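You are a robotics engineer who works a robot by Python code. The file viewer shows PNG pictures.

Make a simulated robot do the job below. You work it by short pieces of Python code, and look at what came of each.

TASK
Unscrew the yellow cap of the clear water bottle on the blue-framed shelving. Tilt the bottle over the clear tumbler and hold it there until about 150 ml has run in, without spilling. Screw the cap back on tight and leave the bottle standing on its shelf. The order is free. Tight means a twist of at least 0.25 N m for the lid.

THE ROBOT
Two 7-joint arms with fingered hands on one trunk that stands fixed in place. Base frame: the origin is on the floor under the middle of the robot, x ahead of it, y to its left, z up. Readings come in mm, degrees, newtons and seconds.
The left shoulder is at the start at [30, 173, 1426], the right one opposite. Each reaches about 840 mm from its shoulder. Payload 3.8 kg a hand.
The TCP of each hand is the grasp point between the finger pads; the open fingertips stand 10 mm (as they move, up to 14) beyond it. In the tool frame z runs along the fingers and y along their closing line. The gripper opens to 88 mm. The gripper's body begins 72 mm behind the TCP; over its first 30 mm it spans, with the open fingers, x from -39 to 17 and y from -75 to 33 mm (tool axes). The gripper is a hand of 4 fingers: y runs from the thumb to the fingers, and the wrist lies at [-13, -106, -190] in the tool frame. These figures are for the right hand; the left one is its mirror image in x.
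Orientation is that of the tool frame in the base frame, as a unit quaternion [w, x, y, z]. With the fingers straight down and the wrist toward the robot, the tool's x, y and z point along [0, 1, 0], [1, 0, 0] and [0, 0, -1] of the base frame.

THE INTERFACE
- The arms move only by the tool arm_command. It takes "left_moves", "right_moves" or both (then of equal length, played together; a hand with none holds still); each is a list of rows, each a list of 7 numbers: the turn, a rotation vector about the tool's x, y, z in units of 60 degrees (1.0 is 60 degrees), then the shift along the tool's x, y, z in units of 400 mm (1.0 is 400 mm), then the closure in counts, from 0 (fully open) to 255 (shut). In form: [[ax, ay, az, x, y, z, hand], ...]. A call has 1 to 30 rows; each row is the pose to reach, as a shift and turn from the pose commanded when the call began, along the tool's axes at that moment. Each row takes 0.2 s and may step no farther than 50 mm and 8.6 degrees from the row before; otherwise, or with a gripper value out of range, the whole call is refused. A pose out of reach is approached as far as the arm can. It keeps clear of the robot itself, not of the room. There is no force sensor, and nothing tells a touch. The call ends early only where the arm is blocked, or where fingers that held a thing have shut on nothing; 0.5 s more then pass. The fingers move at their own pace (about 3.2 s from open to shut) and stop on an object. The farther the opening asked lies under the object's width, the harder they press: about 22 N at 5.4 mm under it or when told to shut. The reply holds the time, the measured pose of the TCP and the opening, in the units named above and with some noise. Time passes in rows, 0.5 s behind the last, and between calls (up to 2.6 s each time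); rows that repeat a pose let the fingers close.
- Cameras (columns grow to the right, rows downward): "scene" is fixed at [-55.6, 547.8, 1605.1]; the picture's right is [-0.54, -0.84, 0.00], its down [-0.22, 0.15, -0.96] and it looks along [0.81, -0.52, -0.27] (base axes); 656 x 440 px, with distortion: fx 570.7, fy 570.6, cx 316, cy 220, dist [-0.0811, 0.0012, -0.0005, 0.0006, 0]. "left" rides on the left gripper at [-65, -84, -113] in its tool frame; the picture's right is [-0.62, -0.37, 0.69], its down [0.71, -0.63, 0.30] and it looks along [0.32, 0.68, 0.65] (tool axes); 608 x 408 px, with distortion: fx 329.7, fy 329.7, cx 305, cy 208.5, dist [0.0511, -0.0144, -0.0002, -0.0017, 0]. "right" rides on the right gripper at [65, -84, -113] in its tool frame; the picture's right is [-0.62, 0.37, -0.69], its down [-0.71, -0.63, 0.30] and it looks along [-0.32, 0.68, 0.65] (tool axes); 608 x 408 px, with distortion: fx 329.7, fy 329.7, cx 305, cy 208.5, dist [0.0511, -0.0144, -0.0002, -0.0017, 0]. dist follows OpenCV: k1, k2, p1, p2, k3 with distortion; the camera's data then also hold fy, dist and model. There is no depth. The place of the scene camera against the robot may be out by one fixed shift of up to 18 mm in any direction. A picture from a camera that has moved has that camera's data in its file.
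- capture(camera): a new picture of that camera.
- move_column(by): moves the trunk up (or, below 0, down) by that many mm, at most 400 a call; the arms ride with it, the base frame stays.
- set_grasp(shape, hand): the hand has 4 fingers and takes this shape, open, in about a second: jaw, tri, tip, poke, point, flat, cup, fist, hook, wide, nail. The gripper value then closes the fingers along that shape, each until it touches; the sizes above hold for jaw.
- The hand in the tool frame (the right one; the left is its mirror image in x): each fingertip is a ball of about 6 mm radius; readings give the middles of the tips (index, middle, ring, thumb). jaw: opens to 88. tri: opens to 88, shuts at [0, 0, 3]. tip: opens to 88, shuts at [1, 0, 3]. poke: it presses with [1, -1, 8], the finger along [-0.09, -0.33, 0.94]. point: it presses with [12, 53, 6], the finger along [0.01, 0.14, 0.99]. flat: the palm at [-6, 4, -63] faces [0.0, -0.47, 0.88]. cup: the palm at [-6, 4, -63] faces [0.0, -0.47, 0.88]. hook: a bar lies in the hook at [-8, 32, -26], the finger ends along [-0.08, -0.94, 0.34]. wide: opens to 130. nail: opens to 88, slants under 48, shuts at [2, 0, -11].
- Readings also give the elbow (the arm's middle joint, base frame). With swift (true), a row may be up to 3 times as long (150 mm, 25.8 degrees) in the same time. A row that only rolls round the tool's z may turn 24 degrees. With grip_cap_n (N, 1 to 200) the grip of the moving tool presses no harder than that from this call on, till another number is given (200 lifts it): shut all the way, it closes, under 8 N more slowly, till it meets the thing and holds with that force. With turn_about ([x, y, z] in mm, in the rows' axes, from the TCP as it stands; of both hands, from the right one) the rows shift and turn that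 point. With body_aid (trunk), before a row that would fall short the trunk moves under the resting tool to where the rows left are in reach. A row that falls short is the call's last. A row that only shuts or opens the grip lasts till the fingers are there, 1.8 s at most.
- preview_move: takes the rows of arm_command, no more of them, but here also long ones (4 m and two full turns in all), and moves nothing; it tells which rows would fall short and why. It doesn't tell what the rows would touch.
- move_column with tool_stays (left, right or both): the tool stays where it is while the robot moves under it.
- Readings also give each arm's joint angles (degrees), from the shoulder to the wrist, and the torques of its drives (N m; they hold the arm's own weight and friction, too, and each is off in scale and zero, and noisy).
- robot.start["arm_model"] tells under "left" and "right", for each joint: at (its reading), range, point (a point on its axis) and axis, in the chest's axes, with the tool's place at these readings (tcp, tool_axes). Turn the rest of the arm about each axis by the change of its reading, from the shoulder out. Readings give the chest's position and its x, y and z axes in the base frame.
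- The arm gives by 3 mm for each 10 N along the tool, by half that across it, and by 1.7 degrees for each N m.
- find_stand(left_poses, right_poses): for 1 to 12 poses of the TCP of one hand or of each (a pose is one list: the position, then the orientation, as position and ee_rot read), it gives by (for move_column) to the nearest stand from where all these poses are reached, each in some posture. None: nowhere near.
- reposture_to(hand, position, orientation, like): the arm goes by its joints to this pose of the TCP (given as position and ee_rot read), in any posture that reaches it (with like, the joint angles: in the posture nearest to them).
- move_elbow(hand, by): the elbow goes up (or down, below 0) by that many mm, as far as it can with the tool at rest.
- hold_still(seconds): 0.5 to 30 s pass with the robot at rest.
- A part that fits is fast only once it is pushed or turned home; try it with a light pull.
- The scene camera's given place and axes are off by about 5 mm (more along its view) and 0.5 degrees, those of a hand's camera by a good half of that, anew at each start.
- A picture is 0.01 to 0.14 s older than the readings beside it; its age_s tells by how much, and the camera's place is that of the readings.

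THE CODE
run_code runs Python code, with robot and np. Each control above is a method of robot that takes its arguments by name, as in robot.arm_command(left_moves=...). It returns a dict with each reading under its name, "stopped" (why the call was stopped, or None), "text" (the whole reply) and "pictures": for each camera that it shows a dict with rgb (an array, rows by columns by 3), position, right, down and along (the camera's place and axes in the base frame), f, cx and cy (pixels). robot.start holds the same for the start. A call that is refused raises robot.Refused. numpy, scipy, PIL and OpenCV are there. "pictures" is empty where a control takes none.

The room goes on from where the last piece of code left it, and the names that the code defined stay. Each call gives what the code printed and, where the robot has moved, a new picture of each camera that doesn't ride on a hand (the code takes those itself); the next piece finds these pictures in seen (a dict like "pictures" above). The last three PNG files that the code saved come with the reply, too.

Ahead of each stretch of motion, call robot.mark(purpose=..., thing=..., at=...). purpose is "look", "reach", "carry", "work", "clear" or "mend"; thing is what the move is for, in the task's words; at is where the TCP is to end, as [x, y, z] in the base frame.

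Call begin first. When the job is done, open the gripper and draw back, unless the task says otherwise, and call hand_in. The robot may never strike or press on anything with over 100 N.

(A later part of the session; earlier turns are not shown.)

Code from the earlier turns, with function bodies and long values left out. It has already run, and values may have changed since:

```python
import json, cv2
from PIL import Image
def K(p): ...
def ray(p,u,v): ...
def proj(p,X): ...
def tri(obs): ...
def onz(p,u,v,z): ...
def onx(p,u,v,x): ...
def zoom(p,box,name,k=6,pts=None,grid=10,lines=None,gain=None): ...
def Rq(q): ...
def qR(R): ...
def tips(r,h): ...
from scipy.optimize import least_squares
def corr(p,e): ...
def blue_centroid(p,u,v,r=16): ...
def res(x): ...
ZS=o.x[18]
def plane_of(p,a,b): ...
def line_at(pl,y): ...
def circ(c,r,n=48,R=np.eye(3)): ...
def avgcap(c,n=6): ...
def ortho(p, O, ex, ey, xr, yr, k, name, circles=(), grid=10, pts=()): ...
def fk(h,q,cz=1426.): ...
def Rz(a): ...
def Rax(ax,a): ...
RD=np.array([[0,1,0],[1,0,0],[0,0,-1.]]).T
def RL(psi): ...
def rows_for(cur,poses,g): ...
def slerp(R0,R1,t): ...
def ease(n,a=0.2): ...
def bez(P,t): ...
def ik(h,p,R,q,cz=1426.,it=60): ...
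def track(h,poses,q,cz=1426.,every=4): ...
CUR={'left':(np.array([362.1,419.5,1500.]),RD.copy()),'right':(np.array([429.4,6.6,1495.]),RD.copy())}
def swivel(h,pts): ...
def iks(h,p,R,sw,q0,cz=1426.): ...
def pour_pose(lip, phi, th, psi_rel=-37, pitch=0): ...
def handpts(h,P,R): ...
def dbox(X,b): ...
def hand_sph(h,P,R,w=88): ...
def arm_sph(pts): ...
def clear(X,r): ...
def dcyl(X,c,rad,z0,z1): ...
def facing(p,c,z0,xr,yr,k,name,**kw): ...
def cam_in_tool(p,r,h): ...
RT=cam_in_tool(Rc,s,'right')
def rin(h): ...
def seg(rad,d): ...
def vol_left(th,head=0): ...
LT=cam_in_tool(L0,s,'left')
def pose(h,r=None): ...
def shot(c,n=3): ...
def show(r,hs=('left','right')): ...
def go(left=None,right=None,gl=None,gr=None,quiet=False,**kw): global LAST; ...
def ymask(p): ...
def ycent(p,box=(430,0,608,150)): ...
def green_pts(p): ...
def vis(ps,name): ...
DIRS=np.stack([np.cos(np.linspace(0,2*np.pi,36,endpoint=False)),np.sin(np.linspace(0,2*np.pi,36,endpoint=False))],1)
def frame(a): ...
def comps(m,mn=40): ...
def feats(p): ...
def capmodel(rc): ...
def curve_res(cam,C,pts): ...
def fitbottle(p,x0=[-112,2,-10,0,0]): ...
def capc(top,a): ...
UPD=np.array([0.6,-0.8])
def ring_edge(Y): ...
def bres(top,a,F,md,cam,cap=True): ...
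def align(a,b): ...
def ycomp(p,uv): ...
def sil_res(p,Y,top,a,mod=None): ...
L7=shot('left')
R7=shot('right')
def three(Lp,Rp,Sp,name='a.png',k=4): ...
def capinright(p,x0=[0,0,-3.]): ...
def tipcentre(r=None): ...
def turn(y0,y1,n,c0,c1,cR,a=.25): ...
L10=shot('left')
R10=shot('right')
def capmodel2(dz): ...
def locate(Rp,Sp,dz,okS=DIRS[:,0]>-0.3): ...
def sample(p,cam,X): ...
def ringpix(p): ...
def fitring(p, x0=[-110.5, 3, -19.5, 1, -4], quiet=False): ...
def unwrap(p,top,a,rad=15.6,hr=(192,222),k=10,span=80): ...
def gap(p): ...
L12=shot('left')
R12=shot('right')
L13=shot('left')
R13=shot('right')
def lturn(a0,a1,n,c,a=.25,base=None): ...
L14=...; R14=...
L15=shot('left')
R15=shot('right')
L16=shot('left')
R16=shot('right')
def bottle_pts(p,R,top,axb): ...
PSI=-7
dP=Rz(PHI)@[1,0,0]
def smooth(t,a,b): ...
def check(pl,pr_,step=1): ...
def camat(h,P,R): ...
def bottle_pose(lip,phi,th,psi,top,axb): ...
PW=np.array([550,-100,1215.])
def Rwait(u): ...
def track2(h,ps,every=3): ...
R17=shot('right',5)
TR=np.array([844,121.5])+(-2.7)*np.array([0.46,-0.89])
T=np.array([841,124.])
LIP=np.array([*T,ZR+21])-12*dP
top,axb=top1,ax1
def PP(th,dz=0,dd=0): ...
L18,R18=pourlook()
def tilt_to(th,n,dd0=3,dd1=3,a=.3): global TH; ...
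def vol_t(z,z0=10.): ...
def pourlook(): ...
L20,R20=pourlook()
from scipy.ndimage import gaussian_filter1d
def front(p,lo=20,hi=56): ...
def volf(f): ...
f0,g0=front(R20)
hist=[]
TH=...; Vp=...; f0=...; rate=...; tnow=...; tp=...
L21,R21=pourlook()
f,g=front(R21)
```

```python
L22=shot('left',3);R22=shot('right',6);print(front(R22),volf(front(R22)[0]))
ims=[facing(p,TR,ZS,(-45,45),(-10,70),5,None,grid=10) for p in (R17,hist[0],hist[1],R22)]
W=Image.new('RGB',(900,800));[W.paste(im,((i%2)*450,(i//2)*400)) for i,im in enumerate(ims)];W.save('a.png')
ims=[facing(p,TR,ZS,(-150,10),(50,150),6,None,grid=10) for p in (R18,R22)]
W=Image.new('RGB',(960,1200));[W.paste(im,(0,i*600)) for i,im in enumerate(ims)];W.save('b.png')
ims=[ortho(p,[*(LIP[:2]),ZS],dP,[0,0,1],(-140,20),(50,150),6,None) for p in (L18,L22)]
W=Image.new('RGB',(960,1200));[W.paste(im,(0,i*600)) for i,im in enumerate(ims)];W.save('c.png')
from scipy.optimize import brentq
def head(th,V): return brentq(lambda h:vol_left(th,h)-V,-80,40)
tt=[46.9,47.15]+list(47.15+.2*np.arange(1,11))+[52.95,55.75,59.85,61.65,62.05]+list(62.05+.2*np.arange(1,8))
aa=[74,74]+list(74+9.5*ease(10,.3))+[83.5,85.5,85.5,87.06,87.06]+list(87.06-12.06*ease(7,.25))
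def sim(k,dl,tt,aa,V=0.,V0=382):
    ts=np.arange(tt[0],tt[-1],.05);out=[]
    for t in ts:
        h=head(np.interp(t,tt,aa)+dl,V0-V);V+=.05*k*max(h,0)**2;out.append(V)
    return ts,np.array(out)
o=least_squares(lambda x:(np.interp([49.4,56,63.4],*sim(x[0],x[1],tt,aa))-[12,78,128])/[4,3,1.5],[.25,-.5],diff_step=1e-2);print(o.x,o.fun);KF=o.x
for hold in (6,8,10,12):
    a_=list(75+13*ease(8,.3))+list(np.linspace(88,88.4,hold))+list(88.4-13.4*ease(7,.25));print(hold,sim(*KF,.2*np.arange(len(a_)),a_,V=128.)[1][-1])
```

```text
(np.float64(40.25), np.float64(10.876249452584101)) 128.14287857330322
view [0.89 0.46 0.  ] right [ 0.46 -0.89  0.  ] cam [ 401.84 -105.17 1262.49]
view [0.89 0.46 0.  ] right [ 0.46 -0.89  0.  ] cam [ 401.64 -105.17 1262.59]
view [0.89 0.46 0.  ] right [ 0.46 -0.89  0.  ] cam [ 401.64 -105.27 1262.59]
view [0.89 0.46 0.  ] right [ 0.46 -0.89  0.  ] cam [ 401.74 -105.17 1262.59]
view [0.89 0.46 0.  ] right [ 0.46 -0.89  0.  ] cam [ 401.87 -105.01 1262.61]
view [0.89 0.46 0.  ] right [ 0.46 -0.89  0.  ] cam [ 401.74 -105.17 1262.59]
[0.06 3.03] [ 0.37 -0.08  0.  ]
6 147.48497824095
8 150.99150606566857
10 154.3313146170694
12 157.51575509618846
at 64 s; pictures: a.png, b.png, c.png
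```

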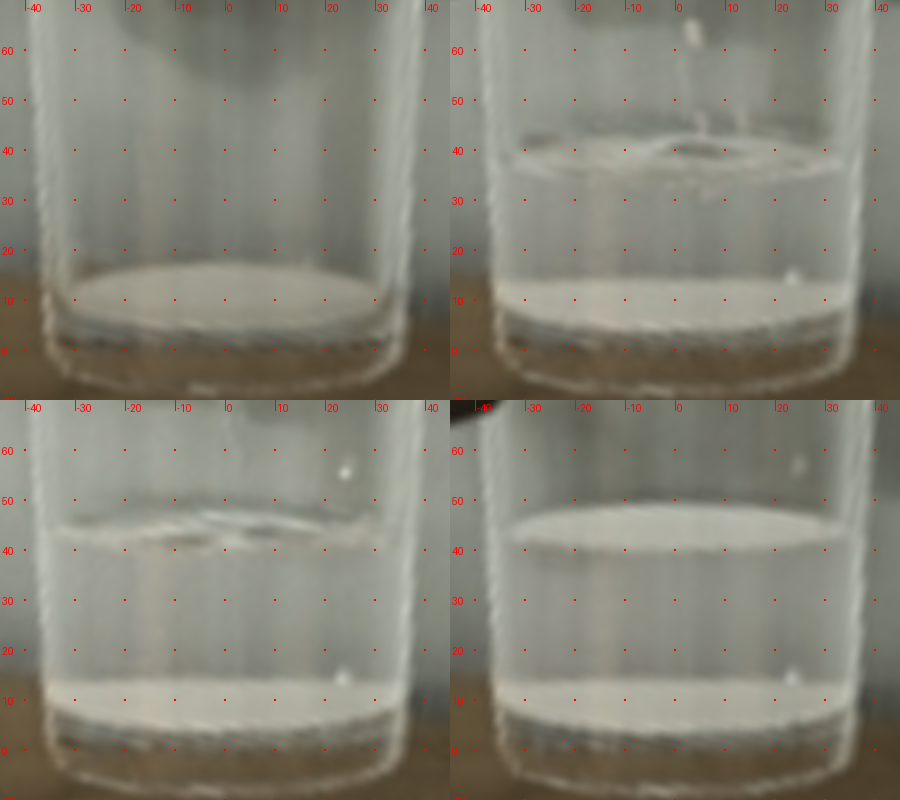

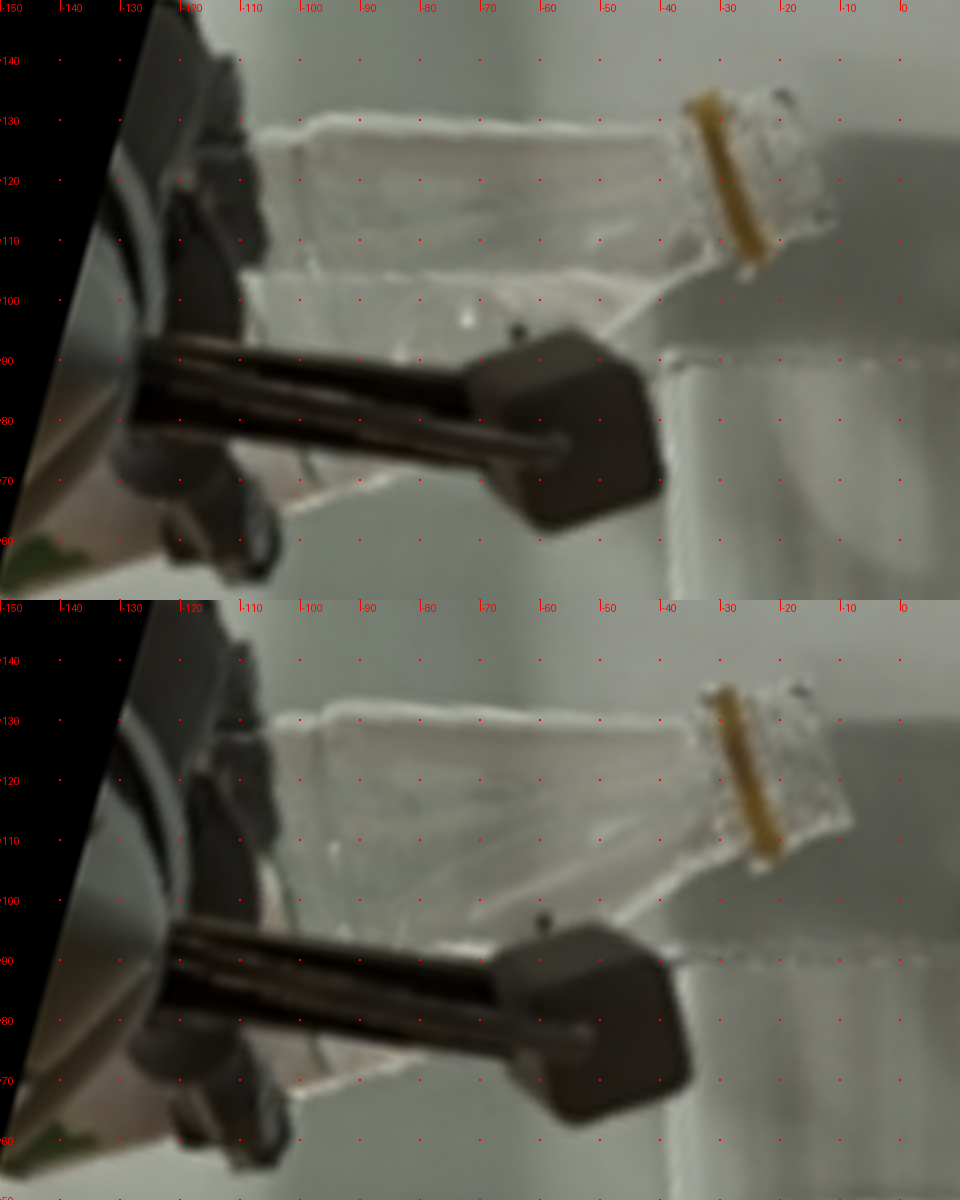

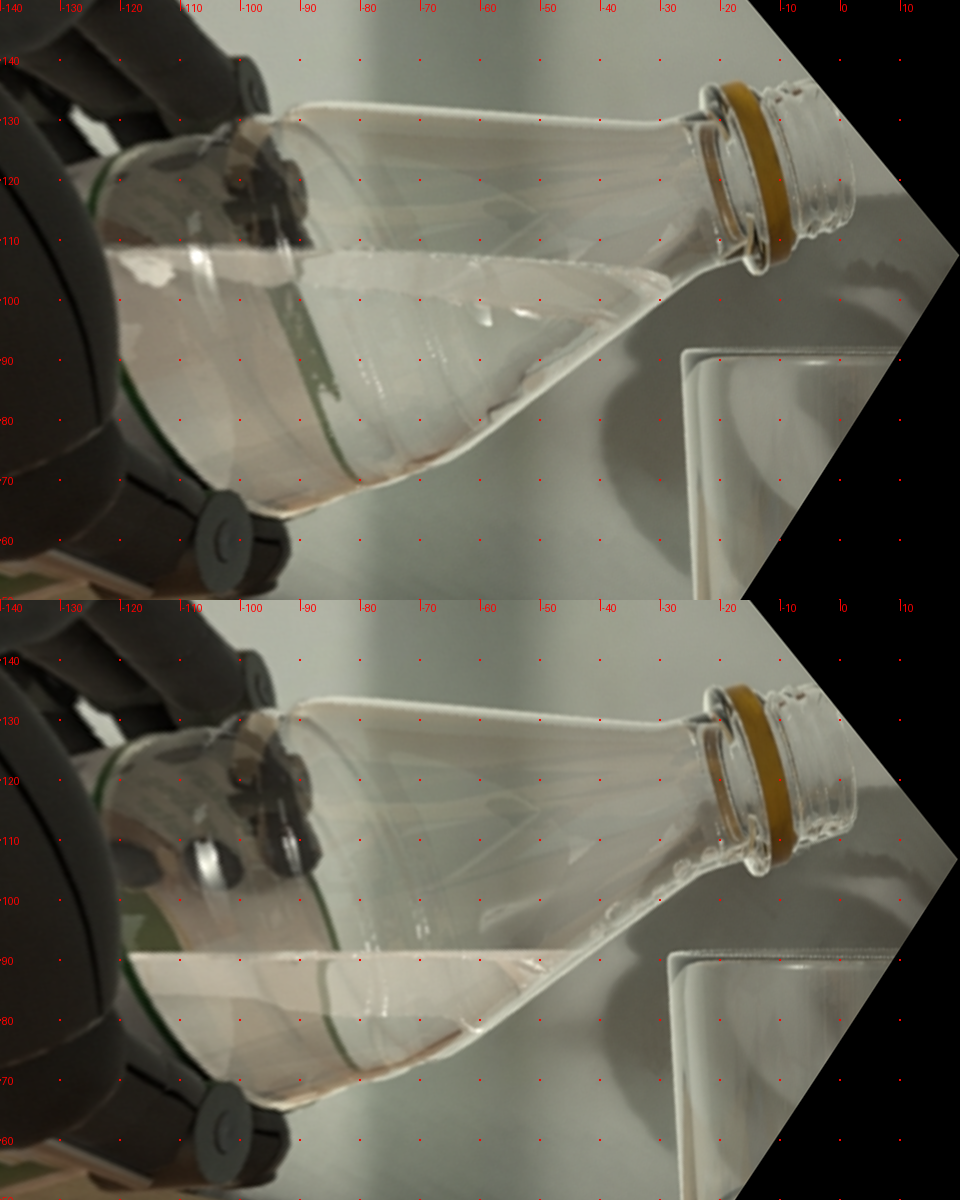

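```python
vb=vol_left(72.9,-10),vol_left(74.3,-21.8);print(vb,vb[0]-vb[1])
if 116<vb[0]-vb[1]<138:
    a_=list(75+13*ease(8,.3))+list(np.linspace(88,88.4,8))+list(88.4-13.4*ease(7,.25))
    r=go(left=[PP(t,dd=3) for t in a_]);TH=75
    L23,R23=pourlook();f,g=front(R23,lo=36);print('final',f,g,volf(f))
```

```text
(np.float64(378.204376698629), np.float64(263.4447899486389)) 114.75958674999009
at 64 s; pictures: none, as the robot has not moved
```

```python
a_=list(75+13*ease(8,.3))+list(np.linspace(88,88.5,10))+list(88.5-13.5*ease(7,.25))
r=go(left=[PP(t,dd=3) for t in a_]);TH=75
L23,R23=pourlook();f,g=front(R23,lo=36);print('final',f,g,volf(f))
```

```text
t 69.1 stopped None chest [0.4, -0.7, 1425.7]
left [ 802.   231.4 1236.4] err [ 0.8 -1.7  0.1] [0.18 0.09 0.27] w 44.6 elb [349.7, 199.7, 1396.5]
  q [8.0, 87.6, 15.4, 42.5, 18.1, -60.8, -38.1] tau [-7.62, -18.85, 2.17, -5.06, -0.81, -1.07, -0.02]
  tips [[-5.4, 30.7, 2.5], [8.5, 30.1, 2.9], [23.1, 30.6, 0.2], [-3.1, -31.0, 1.6]]
right [ 549.9 -100.1 1214.3] err [-0.1 -0.1 -0.7] [-0.1   0.13  0.07] w 25.5 elb [279.3, -263.5, 1615.2]
  q [5.3, 44.2, 2.5, 119.6, -19.0, -36.0, -47.3] tau [-3.49, -11.7, 2.43, -2.17, -0.19, -0.49, -0.04]
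  tips [[7.3, 18.0, 4.5], [-7.9, 20.3, 4.2], [-21.0, -5.5, -47.0], [-0.1, -21.6, 3.2]]
view [0.89 0.46 0.  ] right [ 0.46 -0.89  0.  ] cam [ 401.64 -105.17 1262.59]
final 50.5 19.783771097547067 165.66081048696188
at 69 s; pictures: scene, a.png, b.png
```

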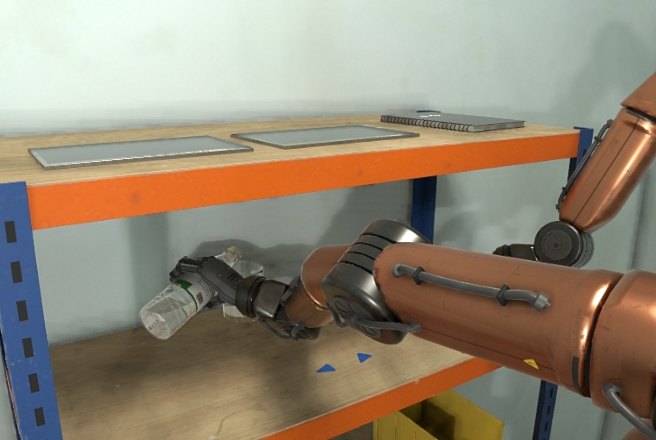

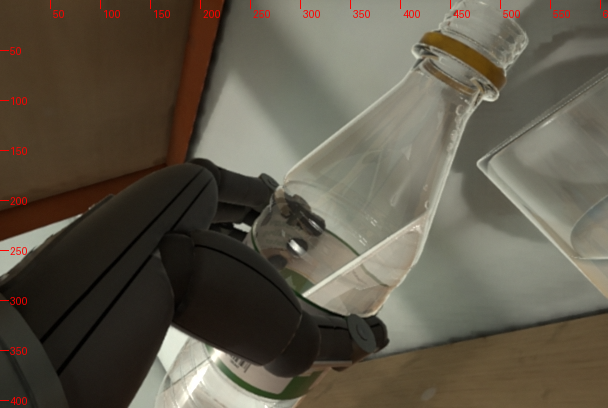

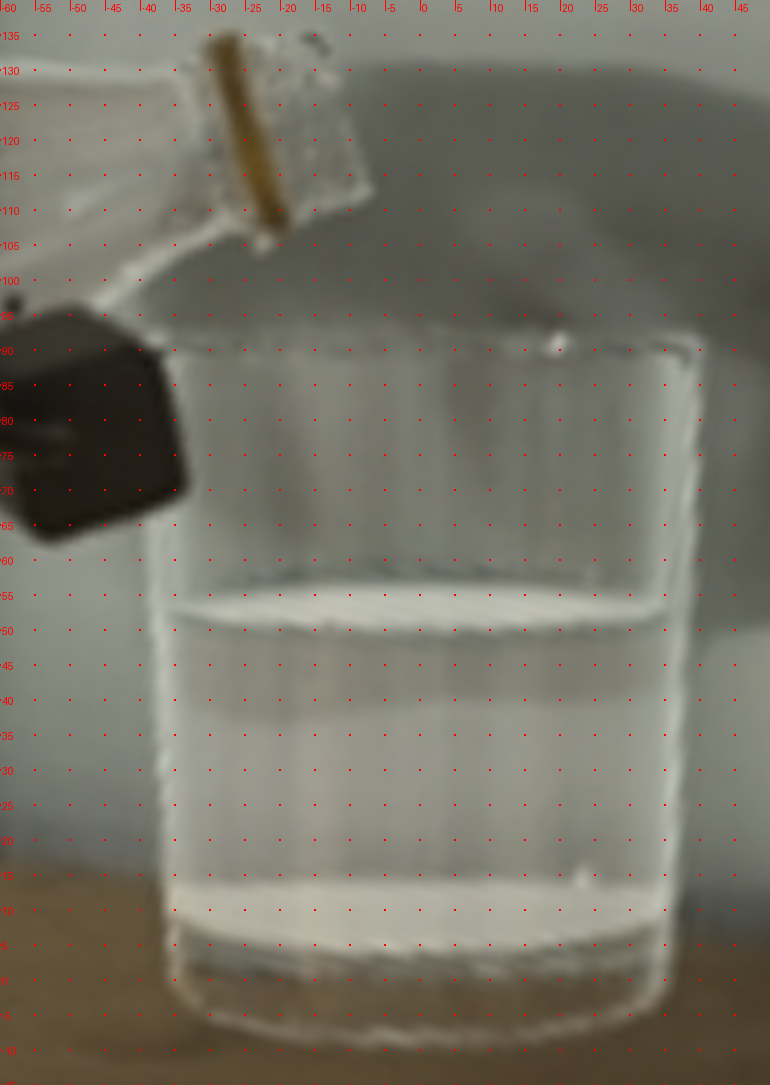

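```python
R24=shot('right',5);L24=shot('left',3);print(front(R24,lo=36))
W=Image.new('RGB',(1500,600))
for i,p in enumerate((R12,R15,R24)): W.paste(Image.fromarray(p['rgb']).crop((235,215,335,335)).resize((500,600),Image.BICUBIC),(500*i,0))
W.save('a.png')
topU,axU=np.array([-110.3,4.,-23.5]),np.array([-1,1.8/57.3,-5.8/57.3]);axU/=np.linalg.norm(axU)
ml=top-3.5*axb
pa,Ra=CUR['left'];ma=pa+Ra@ml
mh=np.array([330,101,1341.5])
n=30;pl=[];pr_=[]
YS=180
UPP=np.array([330,101,1385.])
tl_=np.r_[ease(29,.22),1];tr_=np.r_[np.zeros(5),ease(25,.18)]
for t,u in zip(tl_,tr_):
    m=bez([ma,[820,140,1400],[540,220,1440],[345,170,1400],mh],t)
    a_=axb+(axU-axb)*t
    R=Rax(np.cross([0,0,1],dP),75*max(0,1-t/.85)**1.5)@RL(PSI+(-85-PSI)*t**1.4)@align(a_,[-1,0,0])
    pl.append((m-R@(ml+(topU-3.5*axU-ml)*t),R))
    w=1-u
    pr_.append((bez([UPP,[320,0,1430],[370,-100,1270],PW],w),Rax(np.cross(Rz(-10)@[1,0,0],[0,0,1]),30*w**1.5)@Rz(YS+(45-YS)*w)@RD))
check([CUR['left']]+pl,[CUR['right']]+pr_);track2('left',pl);track2('right',pr_)
print(robot.preview_move(left_moves=rows_for(CUR['left'],pl,255),right_moves=rows_for(CUR['right'],pr_,179))['text'])
```

```text
(np.float64(50.5), np.float64(20.229951312600196))
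0 [ 801.  233. 1236.] [39, 145, 258, 47] tumb 7.0 hands 140.0 R 52 step 0 0
1 [ 801.  233. 1237.] [40, 144, 258, 47] tumb 8.0 hands 140.0 R 52 step 1.0 0.5
2 [ 800.  232. 1240.] [40, 141, 258, 48] tumb 12.0 hands 140.0 R 52 step 3.0 1.4
3 [ 799.  232. 1245.] [41, 137, 258, 50] tumb 19.0 hands 140.0 R 52 step 5.0 2.3
4 [ 795.  231. 1250.] [42, 130, 256, 55] tumb 26.0 hands 141.0 R 52 step 7.0 3.2
5 [ 788.  230. 1257.] [44, 122, 253, 63] tumb 36.0 hands 143.0 R 52 step 10.0 4.1
6 [ 777.  228. 1265.] [45, 109, 247, 77] tumb 49.0 hands 147.0 R 53 step 14.0 5.0
7 [ 760.  227. 1272.] [46, 96, 239, 96] tumb 65.0 hands 154.0 R 56 step 19.0 5.8
8 [ 739.  225. 1279.] [47, 84, 230, 119] tumb 82.0 hands 161.0 R 61 step 22.0 5.8
9 [ 716.  224. 1285.] [47, 73, 221, 145] tumb 102.0 hands 168.0 R 69 step 24.0 5.7
10 [ 690.  221. 1289.] [48, 64, 214, 174] tumb 125.0 hands 172.0 R 81 step 26.0 5.6
11 [ 663.  218. 1292.] [48, 56, 209, 204] tumb 149.0 hands 176.0 R 79 step 28.0 5.6
12 [ 634.  214. 1295.] [48, 50, 208, 233] tumb 174.0 hands 177.0 R 75 step 29.0 5.5
13 [ 605.  210. 1297.] [47, 46, 207, 262] tumb 199.0 hands 172.0 R 73 step 30.0 5.4
14 [ 575.  204. 1297.] [47, 44, 207, 291] tumb 224.0 hands 166.0 R 73 step 30.0 5.4
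15 [ 545.  198. 1297.] [45, 43, 211, 320] tumb 250.0 hands 159.0 R 73 step 30.0 5.3
16 [ 516.  191. 1296.] [44, 44, 216, 348] tumb 273.0 hands 153.0 R 70 step 30.0 5.2
17 [ 488.  183. 1293.] [42, 47, 225, 375] tumb 296.0 hands 147.0 R 67 step 29.0 5.1
18 [ 461.  174. 1290.] [44, 58, 237, 401] tumb 318.0 hands 142.0 R 65 step 29.0 5.0
19 [ 436.  164. 1286.] [55, 77, 250, 425] tumb 339.0 hands 131.0 R 64 step 27.0 4.9
20 [ 413.  153. 1281.] [70, 98, 265, 447] tumb 358.0 hands 110.0 R 64 step 26.0 4.8
21 [ 392.  143. 1275.] [85, 119, 280, 467] tumb 376.0 hands 92.0 R 63 step 24.0 4.7
22 [ 373.  131. 1268.] [100, 139, 293, 482] tumb 392.0 hands 75.0 R 63 step 23.0 4.6
23 [ 357.  121. 1260.] [113, 156, 305, 495] tumb 403.0 hands 59.0 R 62 step 21.0 4.5
24 [ 346.  112. 1252.] [122, 169, 315, 504] tumb 410.0 hands 42.0 R 60 step 17.0 4.0
25 [ 338.  104. 1245.] [128, 178, 316, 508] tumb 415.0 hands 35.0 R 58 step 13.0 3.3
26 [ 334.   97. 1240.] [131, 184, 313, 511] tumb 417.0 hands 34.0 R 54 step 9.0 2.6
27 [ 332.   93. 1236.] [130, 187, 311, 512] tumb 418.0 hands 29.0 R 51 step 7.0 1.9
28 [ 331.   90. 1234.] [129, 189, 309, 512] tumb 418.0 hands 28.0 R 48 step 4.0 1.1
29 [ 331.   89. 1233.] [129, 190, 308, 512] tumb 418.0 hands 28.0 R 46 step 1.0 0.4
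30 [ 331.   89. 1233.] [129, 190, 308, 512] tumb 418.0 hands 28.0 R 45 step 0.0 0.0
0 [  8.  87.  15.  43.  18. -61. -37.] [ 352.  202. 1396.] [ 606.  137. 1250.] 57.0
3 [ 10.  83.  18.  51.  18. -63. -32.] [ 352.  217. 1419.] [ 599.  138. 1268.] 52.0
6 [ 15.  71.  23.  72.  18. -66. -20.] [ 338.  265. 1473.] [ 559.  150. 1305.] 30.0
9 [ 25.  59.  29.  98.  14. -68.  -4.] [ 302.  325. 1522.] [ 482.  176. 1335.] 44.0
12 [ 38.  50.  34. 120.   3. -67.  13.] [ 253.  376. 1549.] [ 393.  207. 1345.] 101.0
15 [ 51.  47.  37. 136. -17. -66.  27.] [ 206.  417. 1551.] [ 307.  235. 1334.] 176.0
18 [ 63.  50.  34. 145. -41. -65.  35.] [ 170.  450. 1524.] [ 239.  255. 1307.] 242.0
21 [ 69.  55.  28. 147. -65. -60.  41.] [ 149.  470. 1486.] [ 202.  266. 1273.] 276.0
24 [ 68.  59.  24. 144. -80. -54.  46.] [ 154.  471. 1467.] [ 198.  270. 1249.] 270.0
27 [ 66.  61.  23. 141. -85. -51.  50.] [ 165.  468. 1458.] [ 208.  269. 1237.] 258.0
29 [ 66.  61.  23. 141. -86. -51.  50.] [ 166.  467. 1457.] [ 209.  269. 1236.] 257.0
0 [  5.  44.   3. 120. -19. -36. -47.] [ 280. -264. 1613.] [ 397. -169. 1354.] 86.0
3 [  5.  44.   3. 120. -19. -36. -47.] [ 280. -264. 1613.] [ 397. -169. 1354.] 86.0
6 [  6.  42.   3. 121. -21. -34. -47.] [ 273. -268. 1620.] [ 392. -172. 1363.] 87.0
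9 [ 11.  33.  10. 127. -36. -18. -44.] [ 234. -289. 1651.] [ 373. -182. 1408.] 88.0
12 [ 41.  34.  52. 127. -52.  15. -43.] [ 200. -364. 1626.] [ 368. -175. 1465.] 85.0
15 [ 45.  41.  70. 123. -42.  40. -58.] [ 209. -379. 1602.] [ 377. -146. 1516.] 77.0
18 [ 36.  47.  74. 115. -35.  60. -68.] [ 245. -355. 1588.] [ 395.  -98. 1554.] 72.0
21 [ 24.  54.  74. 105. -32.  76. -76.] [ 287. -306. 1574.] [ 414.  -34. 1578.] 70.0
24 [ 10.  62.  73.  93. -31.  90. -86.] [ 321. -238. 1556.] [ 429.   40. 1585.] 65.0
27 [ -0.  68.  71.  83. -33. 100. -95.] [ 335. -178. 1539.] [ 436.  102. 1578.] 55.0
29 [ -2.  70.  71.  81. -34. 102. -97.] [ 336. -166. 1536.] [ 436.  114. 1575.] 52.0
every row is in reach
left fingertips at the last pose, as now bent (base frame): [[361.0, 88.0, 1238.0], [361.0, 89.0, 1224.0], [362.0, 94.0, 1211.0], [300.0, 84.0, 1235.0]]
right fingertips at the last pose, as now bent (base frame): [[311.0, 93.0, 1381.0], [309.0, 108.0, 1381.0], [335.0, 121.0, 1432.0], [350.0, 100.0, 1382.0]]
at 69 s; pictures: scene, a.png
```

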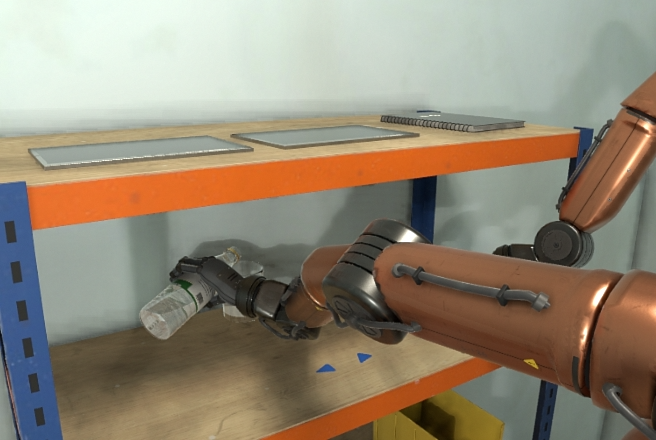

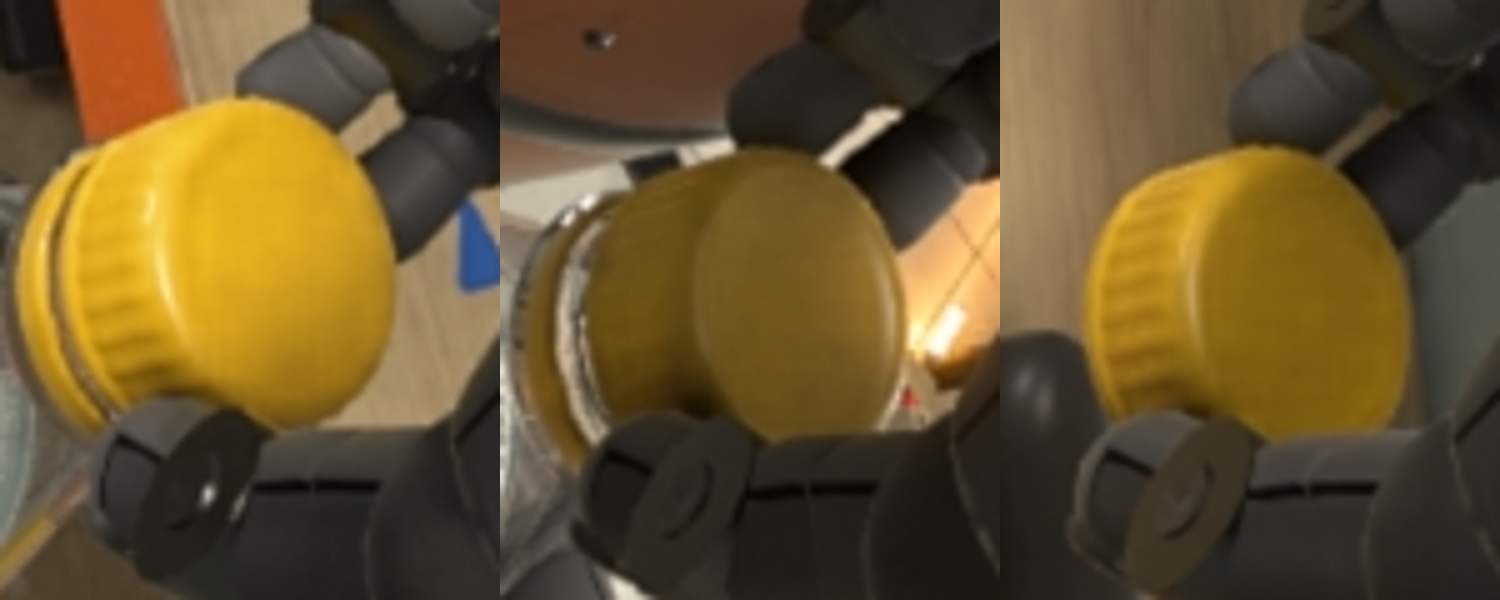

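```python
pl=[]
for t in tl_:
    m=bez([ma,[820,140,1395],[560,215,1430],[380,165,1400],mh],t)
    a_=axb+(axU-axb)*t
    R=Rz((-85-PSI)*smooth(t,.1,1)**.8)@Rax(np.cross([0,0,1],dP),75*max(0,1-t/.8)**1.5)@RL(PSI)@align(a_,[-1,0,0])
    pl.append((m-R@(ml+(topU-3.5*axU-ml)*t),R))
check([CUR['left']]+pl,[CUR['right']]+pr_);track2('left',pl)
print(robot.preview_move(left_moves=rows_for(CUR['left'],pl,255),right_moves=rows_for(CUR['right'],pr_,179))['text'])
```

```text
0 [ 801.  233. 1236.] [39, 145, 258, 47] tumb 7.0 hands 140.0 R 52 step 0 0
1 [ 801.  233. 1237.] [39, 144, 258, 47] tumb 8.0 hands 140.0 R 52 step 1.0 0.5
2 [ 801.  232. 1240.] [39, 142, 258, 48] tumb 12.0 hands 140.0 R 52 step 3.0 1.5
3 [ 799.  231. 1244.] [40, 138, 258, 50] tumb 18.0 hands 139.0 R 52 step 4.0 2.4
4 [ 796.  230. 1249.] [40, 133, 257, 54] tumb 24.0 hands 138.0 R 52 step 6.0 3.3
5 [ 790.  229. 1255.] [40, 127, 255, 62] tumb 34.0 hands 137.0 R 52 step 9.0 4.2
6 [ 780.  228. 1262.] [40, 116, 250, 75] tumb 45.0 hands 138.0 R 53 step 12.0 5.0
7 [ 767.  227. 1268.] [39, 102, 246, 93] tumb 58.0 hands 143.0 R 56 step 15.0 5.9
8 [ 751.  226. 1274.] [39, 89, 240, 115] tumb 72.0 hands 150.0 R 61 step 17.0 6.0
9 [ 733.  224. 1279.] [39, 78, 235, 136] tumb 89.0 hands 157.0 R 69 step 19.0 6.1
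10 [ 712.  221. 1284.] [40, 69, 230, 158] tumb 108.0 hands 164.0 R 81 step 21.0 6.2
11 [ 690.  217. 1287.] [40, 62, 227, 182] tumb 126.0 hands 169.0 R 79 step 23.0 6.2
12 [ 665.  213. 1290.] [40, 56, 220, 206] tumb 146.0 hands 171.0 R 75 step 25.0 6.2
13 [ 638.  207. 1291.] [40, 52, 215, 231] tumb 167.0 hands 167.0 R 73 step 27.0 6.2
14 [ 610.  200. 1292.] [40, 50, 213, 258] tumb 187.0 hands 162.0 R 73 step 29.0 6.1
15 [ 581.  192. 1292.] [39, 49, 215, 285] tumb 209.0 hands 157.0 R 73 step 30.0 6.0
16 [ 551.  184. 1291.] [38, 49, 220, 314] tumb 234.0 hands 151.0 R 70 step 31.0 5.9
17 [ 521.  175. 1290.] [37, 51, 226, 342] tumb 259.0 hands 146.0 R 67 step 31.0 5.7
18 [ 491.  166. 1287.] [36, 55, 235, 370] tumb 285.0 hands 142.0 R 65 step 31.0 5.5
19 [ 462.  156. 1284.] [35, 67, 246, 398] tumb 309.0 hands 138.0 R 64 step 31.0 5.2
20 [ 435.  146. 1279.] [46, 85, 259, 424] tumb 333.0 hands 119.0 R 64 step 29.0 4.9
21 [ 410.  137. 1273.] [65, 106, 272, 445] tumb 356.0 hands 100.0 R 63 step 27.0 4.5
22 [ 388.  128. 1267.] [84, 126, 285, 464] tumb 373.0 hands 83.0 R 63 step 24.0 4.2
23 [ 369.  119. 1259.] [100, 145, 296, 480] tumb 388.0 hands 62.0 R 62 step 23.0 4.0
24 [ 355.  110. 1252.] [112, 161, 301, 492] tumb 399.0 hands 45.0 R 60 step 18.0 3.2
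25 [ 345.  103. 1245.] [121, 172, 304, 501] tumb 407.0 hands 36.0 R 58 step 14.0 2.5
26 [ 338.   97. 1240.] [127, 180, 306, 506] tumb 412.0 hands 34.0 R 54 step 11.0 1.8
27 [ 334.   92. 1236.] [128, 186, 308, 510] tumb 416.0 hands 29.0 R 51 step 7.0 1.3
28 [ 331.   90. 1234.] [129, 189, 308, 512] tumb 418.0 hands 28.0 R 48 step 4.0 0.7
29 [ 331.   89. 1233.] [129, 190, 308, 512] tumb 418.0 hands 28.0 R 46 step 1.0 0.2
30 [ 331.   89. 1233.] [129, 190, 308, 512] tumb 418.0 hands 28.0 R 45 step 0.0 0.0
0 [  8.  87.  15.  43.  18. -61. -37.] [ 352.  202. 1396.] [ 606.  137. 1250.] 57.0
3 [  9.  84.  18.  49.  17. -63. -31.] [ 352.  213. 1412.] [ 600.  136. 1262.] 57.0
6 [ 14.  75.  22.  67.  14. -70. -16.] [ 344.  252. 1451.] [ 566.  143. 1281.] 41.0
9 [ 23.  65.  26.  90.   5. -72.   3.] [ 318.  311. 1490.] [ 500.  174. 1295.] 55.0
12 [ 34.  57.  29. 111. -10. -72.  21.] [ 278.  364. 1515.] [ 420.  209. 1301.] 100.0
15 [ 45.  52.  30. 127. -28. -70.  35.] [ 236.  404. 1527.] [ 340.  240. 1299.] 158.0
18 [ 54.  50.  27. 138. -49. -66.  45.] [ 201.  432. 1525.] [ 272.  262. 1289.] 213.0
21 [ 59.  52.  22. 142. -68. -63.  50.] [ 183.  448. 1511.] [ 227.  274. 1271.] 246.0
24 [ 59.  56.  18. 142. -80. -60.  51.] [ 186.  452. 1488.] [ 210.  274. 1249.] 251.0
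27 [ 58.  58.  16. 141. -84. -58.  51.] [ 193.  451. 1475.] [ 209.  269. 1237.] 245.0
29 [ 58.  58.  16. 141. -84. -58.  51.] [ 193.  451. 1474.] [ 209.  269. 1236.] 244.0
every row is in reach
left fingertips at the last pose, as now bent (base frame): [[361.0, 88.0, 1238.0], [361.0, 89.0, 1224.0], [362.0, 94.0, 1211.0], [300.0, 84.0, 1235.0]]
right fingertips at the last pose, as now bent (base frame): [[311.0, 93.0, 1381.0], [309.0, 108.0, 1381.0], [335.0, 121.0, 1432.0], [350.0, 100.0, 1382.0]]
at 69 s; pictures: scene
```

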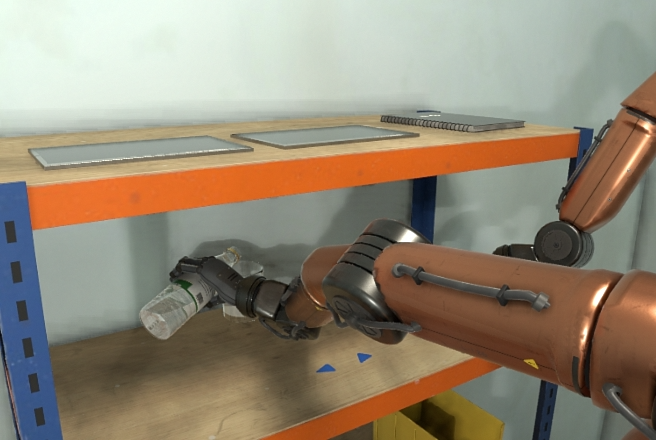

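```python
pr_=[(p-np.array([0,0,11*u**3]),R) for (p,R),u in zip(pr_,tr_)]
robot.mark(purpose='carry',thing='yellow cap onto the clear water bottle',at=[330,101,1345])
r=go(left=pl,right=pr_);YAW=YS;print(tipcentre())
L25=shot('left');R25=shot('right',5);S25=shot('scene');three(L25,R25,S25)
top,axb=fitring(L25);Pl,Rl=pose('left');aw=Rl@axb;print(Pl+Rl@top,aw*57.3)
```

```text
t 75.8 stopped None chest [1.1, 0.1, 1426.2]
left [ 329.5   88.  1232.9] err [-1.1 -0.7  0.1] [-0.08  0.33  0.12] w 44.7 elb [193.1, 450.8, 1472.9]
  q [58.7, 58.5, 16.5, 140.7, -83.9, -57.9, 51.0] tau [-3.12, -10.41, 3.51, 1.94, -0.59, -1.15, 0.07]
  tips [[-5.4, 30.7, 2.5], [10.2, 30.3, 3.9], [23.1, 30.6, 0.2], [-1.8, -30.5, 1.9]]
right [ 329.4   99.6 1374.9] err [-0.6 -1.4  0.9] [-0.08  0.08 -0.24] w 25.5 elb [336.1, -166.6, 1533.1]
  q [-1.3, 70.1, 70.2, 82.2, -34.5, 100.8, -97.7] tau [-3.82, -13.14, 4.77, -1.64, 0.46, 0.09, 0.01]
  tips [[7.3, 18.0, 4.5], [-7.9, 20.3, 4.2], [-21.0, -5.5, -47.0], [-0.1, -21.6, 3.2]]
(array([-3.28, -0.52]), np.float64(21.32264916877343))
top [-111.19    6.53  -21.42] tilt [ 3.21 -4.88] grip [  0.     0.31 -11.94] res 7.0
[ 332.25   98.49 1345.8 ] [ 1.8  -0.7  57.27]
at 76 s; pictures: scene, a.png
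```

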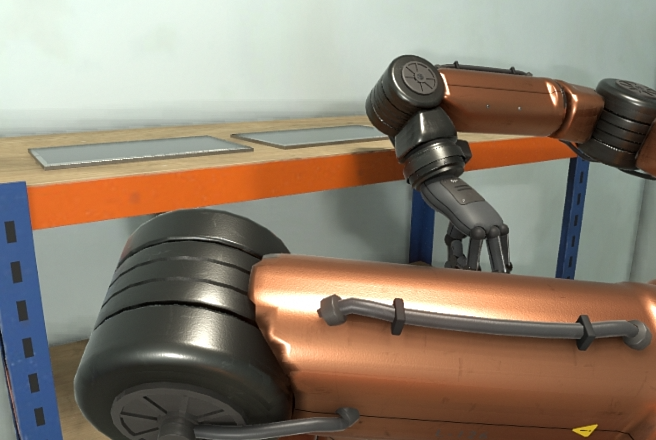

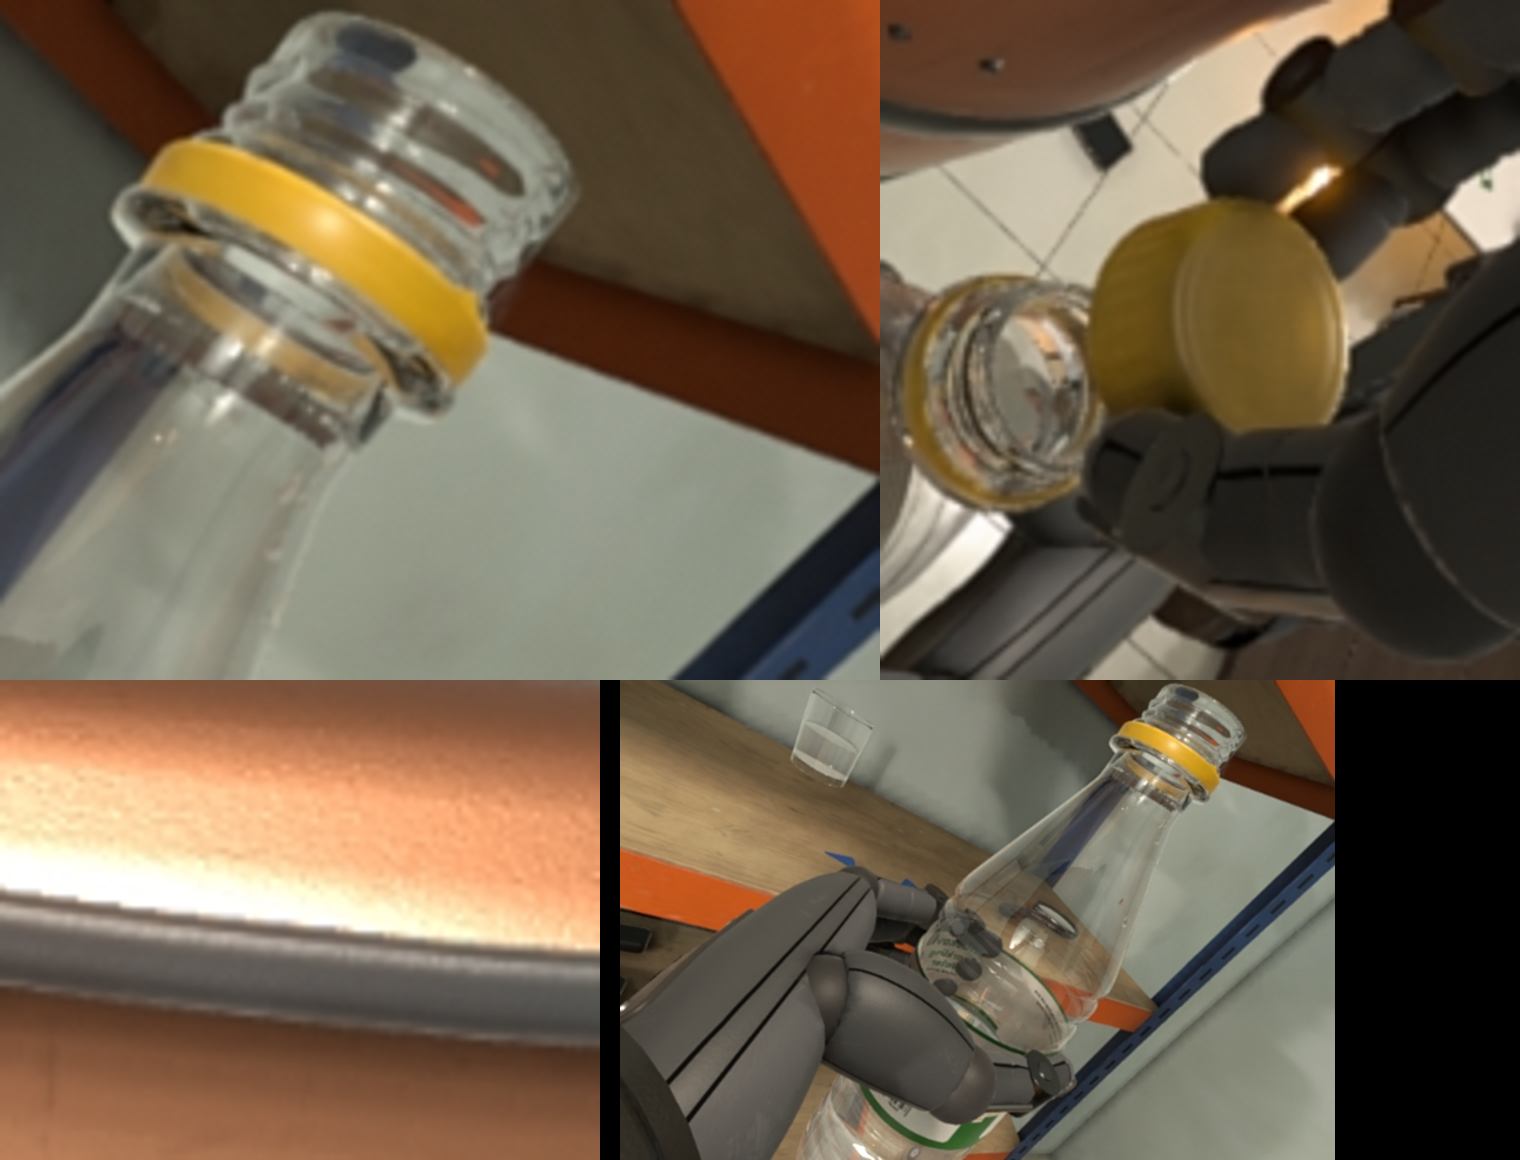

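```python
def ym2(p):
    hsv=cv2.cvtColor(p['rgb'],cv2.COLOR_RGB2HSV);return (hsv[...,0]>=17)&(hsv[...,0]<=32)&(hsv[...,1]>130)&(hsv[...,2]>40)
ang=np.degrees(np.arctan2(DIRS[:,1],DIRS[:,0]))%360
def ring_in_right(p,ztop,axis=[0,0,-1.],box=(195,250,252,335)):
    m=ym2(p);mm=np.zeros_like(m);mm[box[1]:box[3],box[0]:box[2]]=m[box[1]:box[3],box[0]:box[2]];Y=np.vstack(comps(mm,25))
    ok=(ang>=90)&(ang<=270);mod=[(15.3,196.2),(15.6,197),(15.6,199.5),(15,200.2)]
    o=least_squares(lambda x:sil_res(RT,Y,np.r_[x,ztop],axis,mod)*ok,[0,0.],loss='soft_l1');return o.x,np.abs(o.fun).max()
def zrel(Lp,Rp):
    t_,a_=fitring(Lp,quiet=True);Pl,Rl=Lp['tcp'];Pr,Rr_=Rp['tcp'];return Rr_.T@(Pl+Rl@t_-Pr),Rr_.T@Rl@a_
for Lp,Rp in ((L16,R16),(L25,R25)):
    k,a_=zrel(Lp,Rp);print('kin',k,a_*57.3,'vis',ring_in_right(Rp,k[2],a_))
for Lp,Rp in ((L7,R7),(L10,R10),(L12,R12),(L13,R13),(L14,R14),(L15,R15)): k,a_=zrel(Lp,Rp);print(k,a_*57.3)
Y=ycomp(R24,[283,272]);ok=~((ang>45)&(ang<150));mod=[(15.6,201.7),(15.6,203),(15.4,213),(14.6,214.5),(13.1,215.3)]
o=least_squares(lambda x:sil_res(RT,Y,x,[0,0,-1.],mod)*ok,[0,0,-2.],loss='soft_l1');print('cap',o.x,np.abs(o.fun).max())
for z in (-1,-2,-3):
    o=least_squares(lambda x:sil_res(RT,Y,np.r_[x[:2],z],[x[2]/57.3,x[3]/57.3,-1.],mod)*ok,[0,0,0,0.],loss='soft_l1');print('cap',z,o.x,np.abs(o.fun).max())
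facing(L25,T,ZS,(-60,60),(-20,110),6,'b.png')
```

```text
kin [-1.57 -1.25 28.04] [ -1.12  -0.41 -57.29] vis (array([-4.99, -0.99]), np.float64(1.445076170882419))
kin [ 1.06 -2.89 29.09] [  0.78  -1.73 -57.27] vis (array([-1.17, -2.31]), np.float64(2.6429788389709072))
[-0.13  0.27 -4.56] [  0.15  -0.37 -57.3 ]
[ 2.05 -4.83 -1.18] [ -0.07  -0.9  -57.29]
[ 2.07  0.28 -2.37] [  1.24  -0.79 -57.28]
[-2.39 -1.12  0.16] [ -0.7    0.23 -57.3 ]
[-0.48 -0.27  1.76] [ -0.8    0.28 -57.29]
[-0.71  0.63  3.95] [ -0.99   0.15 -57.29]
cap [-2.27 -0.62 -2.91] 1.2240730397577522
cap -1 [-2.63  1.07  3.87  1.45] 1.7446404813825438
cap -2 [-2.3   0.48  2.83  2.64] 1.5956190359008928
cap -3 [-2.23 -0.36 -0.22  2.16] 1.3107013352850572
view [ 0.99 -0.11  0.  ] right [-0.11 -0.99  0.  ] cam [ 237.54  189.11 1305.84]
at 76 s; pictures: b.png
```

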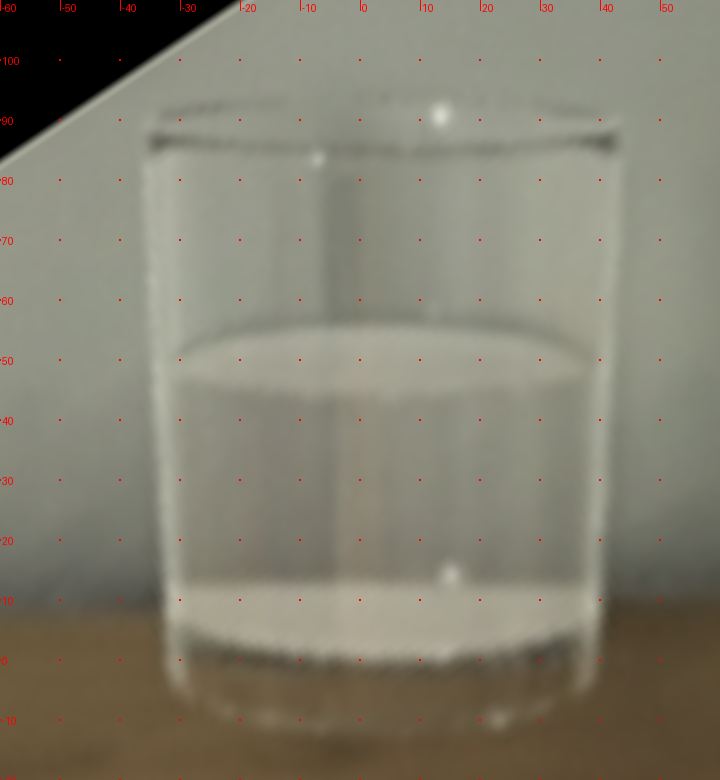

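```python
p0,R0=CUR['right'];pt=p0+R0@np.array([1.6,-2.4,17.5])
pl0,Rl0=CUR['left'];cL=pl0+Rl0@top;Rfix=align(Rl0@axb,[0,0,1])
n=5
pl=[(cL-(slerp(np.eye(3),Rfix,t)@Rl0)@top,slerp(np.eye(3),Rfix,t)@Rl0) for t in ease(n,.4)]
r=go(left=pl,right=[(p0+(pt-p0)*t,R0) for t in ease(n,.4)])
L26=shot('left');R26=shot('right',5);S26=shot('scene');three(L26,R26,S26)
def feats(p):
    m=ymask(p).copy();m[150:]=0;m[:,:400]=0
    cs=comps(m,300);Y=min(cs,key=lambda c:c.mean(0)@UPD) if len(cs)>1 else cs[0]
    G=np.vstack(comps(green_pts(p),30))
    k=G[:,1]-G[:,0];up=G[(k>-60)&(k<30)&(G[:,1]<335)&(G[:,0]<385)&(G[:,1]>200)];lo=G[(k>100)&(G[:,0]<258)&(G[:,1]>345)]
    return Y,up[::4],lo[::6]
top,axb=fitring(L26);k,a_=zrel(L26,R26);print('kin',k,a_*57.3,'vis',ring_in_right(R26,k[2]-1.2,a_))
v=top-LT['position'];v-=axb*(v@axb);v/=np.linalg.norm(v);q=dict(LT);q['rgb']=L26['rgb']
ortho(q,top-215.3*axb,np.cross(v,axb),axb,(-30,30),(190,235),16,'b.png',grid=5);print('right in world',pose('left')[1]@np.cross(v,axb))
```

```text
t 77.1 stopped None chest [1.1, 0.1, 1426.2]
left [ 332.5   86.5 1233.1] err [-1.  -0.7  0.1] [ 0.27  0.02 -0.26] w 44.4 elb [192.8, 449.3, 1469.0]
  q [58.5, 59.3, 16.8, 139.5, -85.1, -58.5, 51.3] tau [-3.27, -10.28, 3.87, 2.1, -0.48, -1.18, 0.01]
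  tips [[-4.0, 30.0, 3.7], [10.2, 30.3, 3.9], [23.9, 30.6, 1.6], [-3.2, -30.2, 1.6]]
right [ 332.1   98.  1356.5] err [-0.3 -1.4  0. ] [-0.08 -0.08 -0.16] w 25.5 elb [339.7, -168.5, 1524.8]
  q [-0.3, 71.2, 69.1, 83.4, -35.8, 99.3, -98.6] tau [-3.85, -12.45, 4.71, -1.58, 0.44, 0.05, -0.06]
  tips [[7.3, 18.0, 4.5], [-7.9, 20.3, 4.2], [-21.0, -5.5, -47.0], [-0.1, -21.6, 3.2]]
top [-110.8    10.7   -23.07] tilt [ 5.66 -5.94] grip [  0.    -0.23 -11.58] res 6.0
kin [-1.88 -3.72 10.56] [ -0.89  -2.42 -57.24] vis (array([-3.84, -4.46]), np.float64(3.783313275802402))
right in world [-0.69 -0.73  0.04]
at 77 s; pictures: scene, a.png, b.png
```

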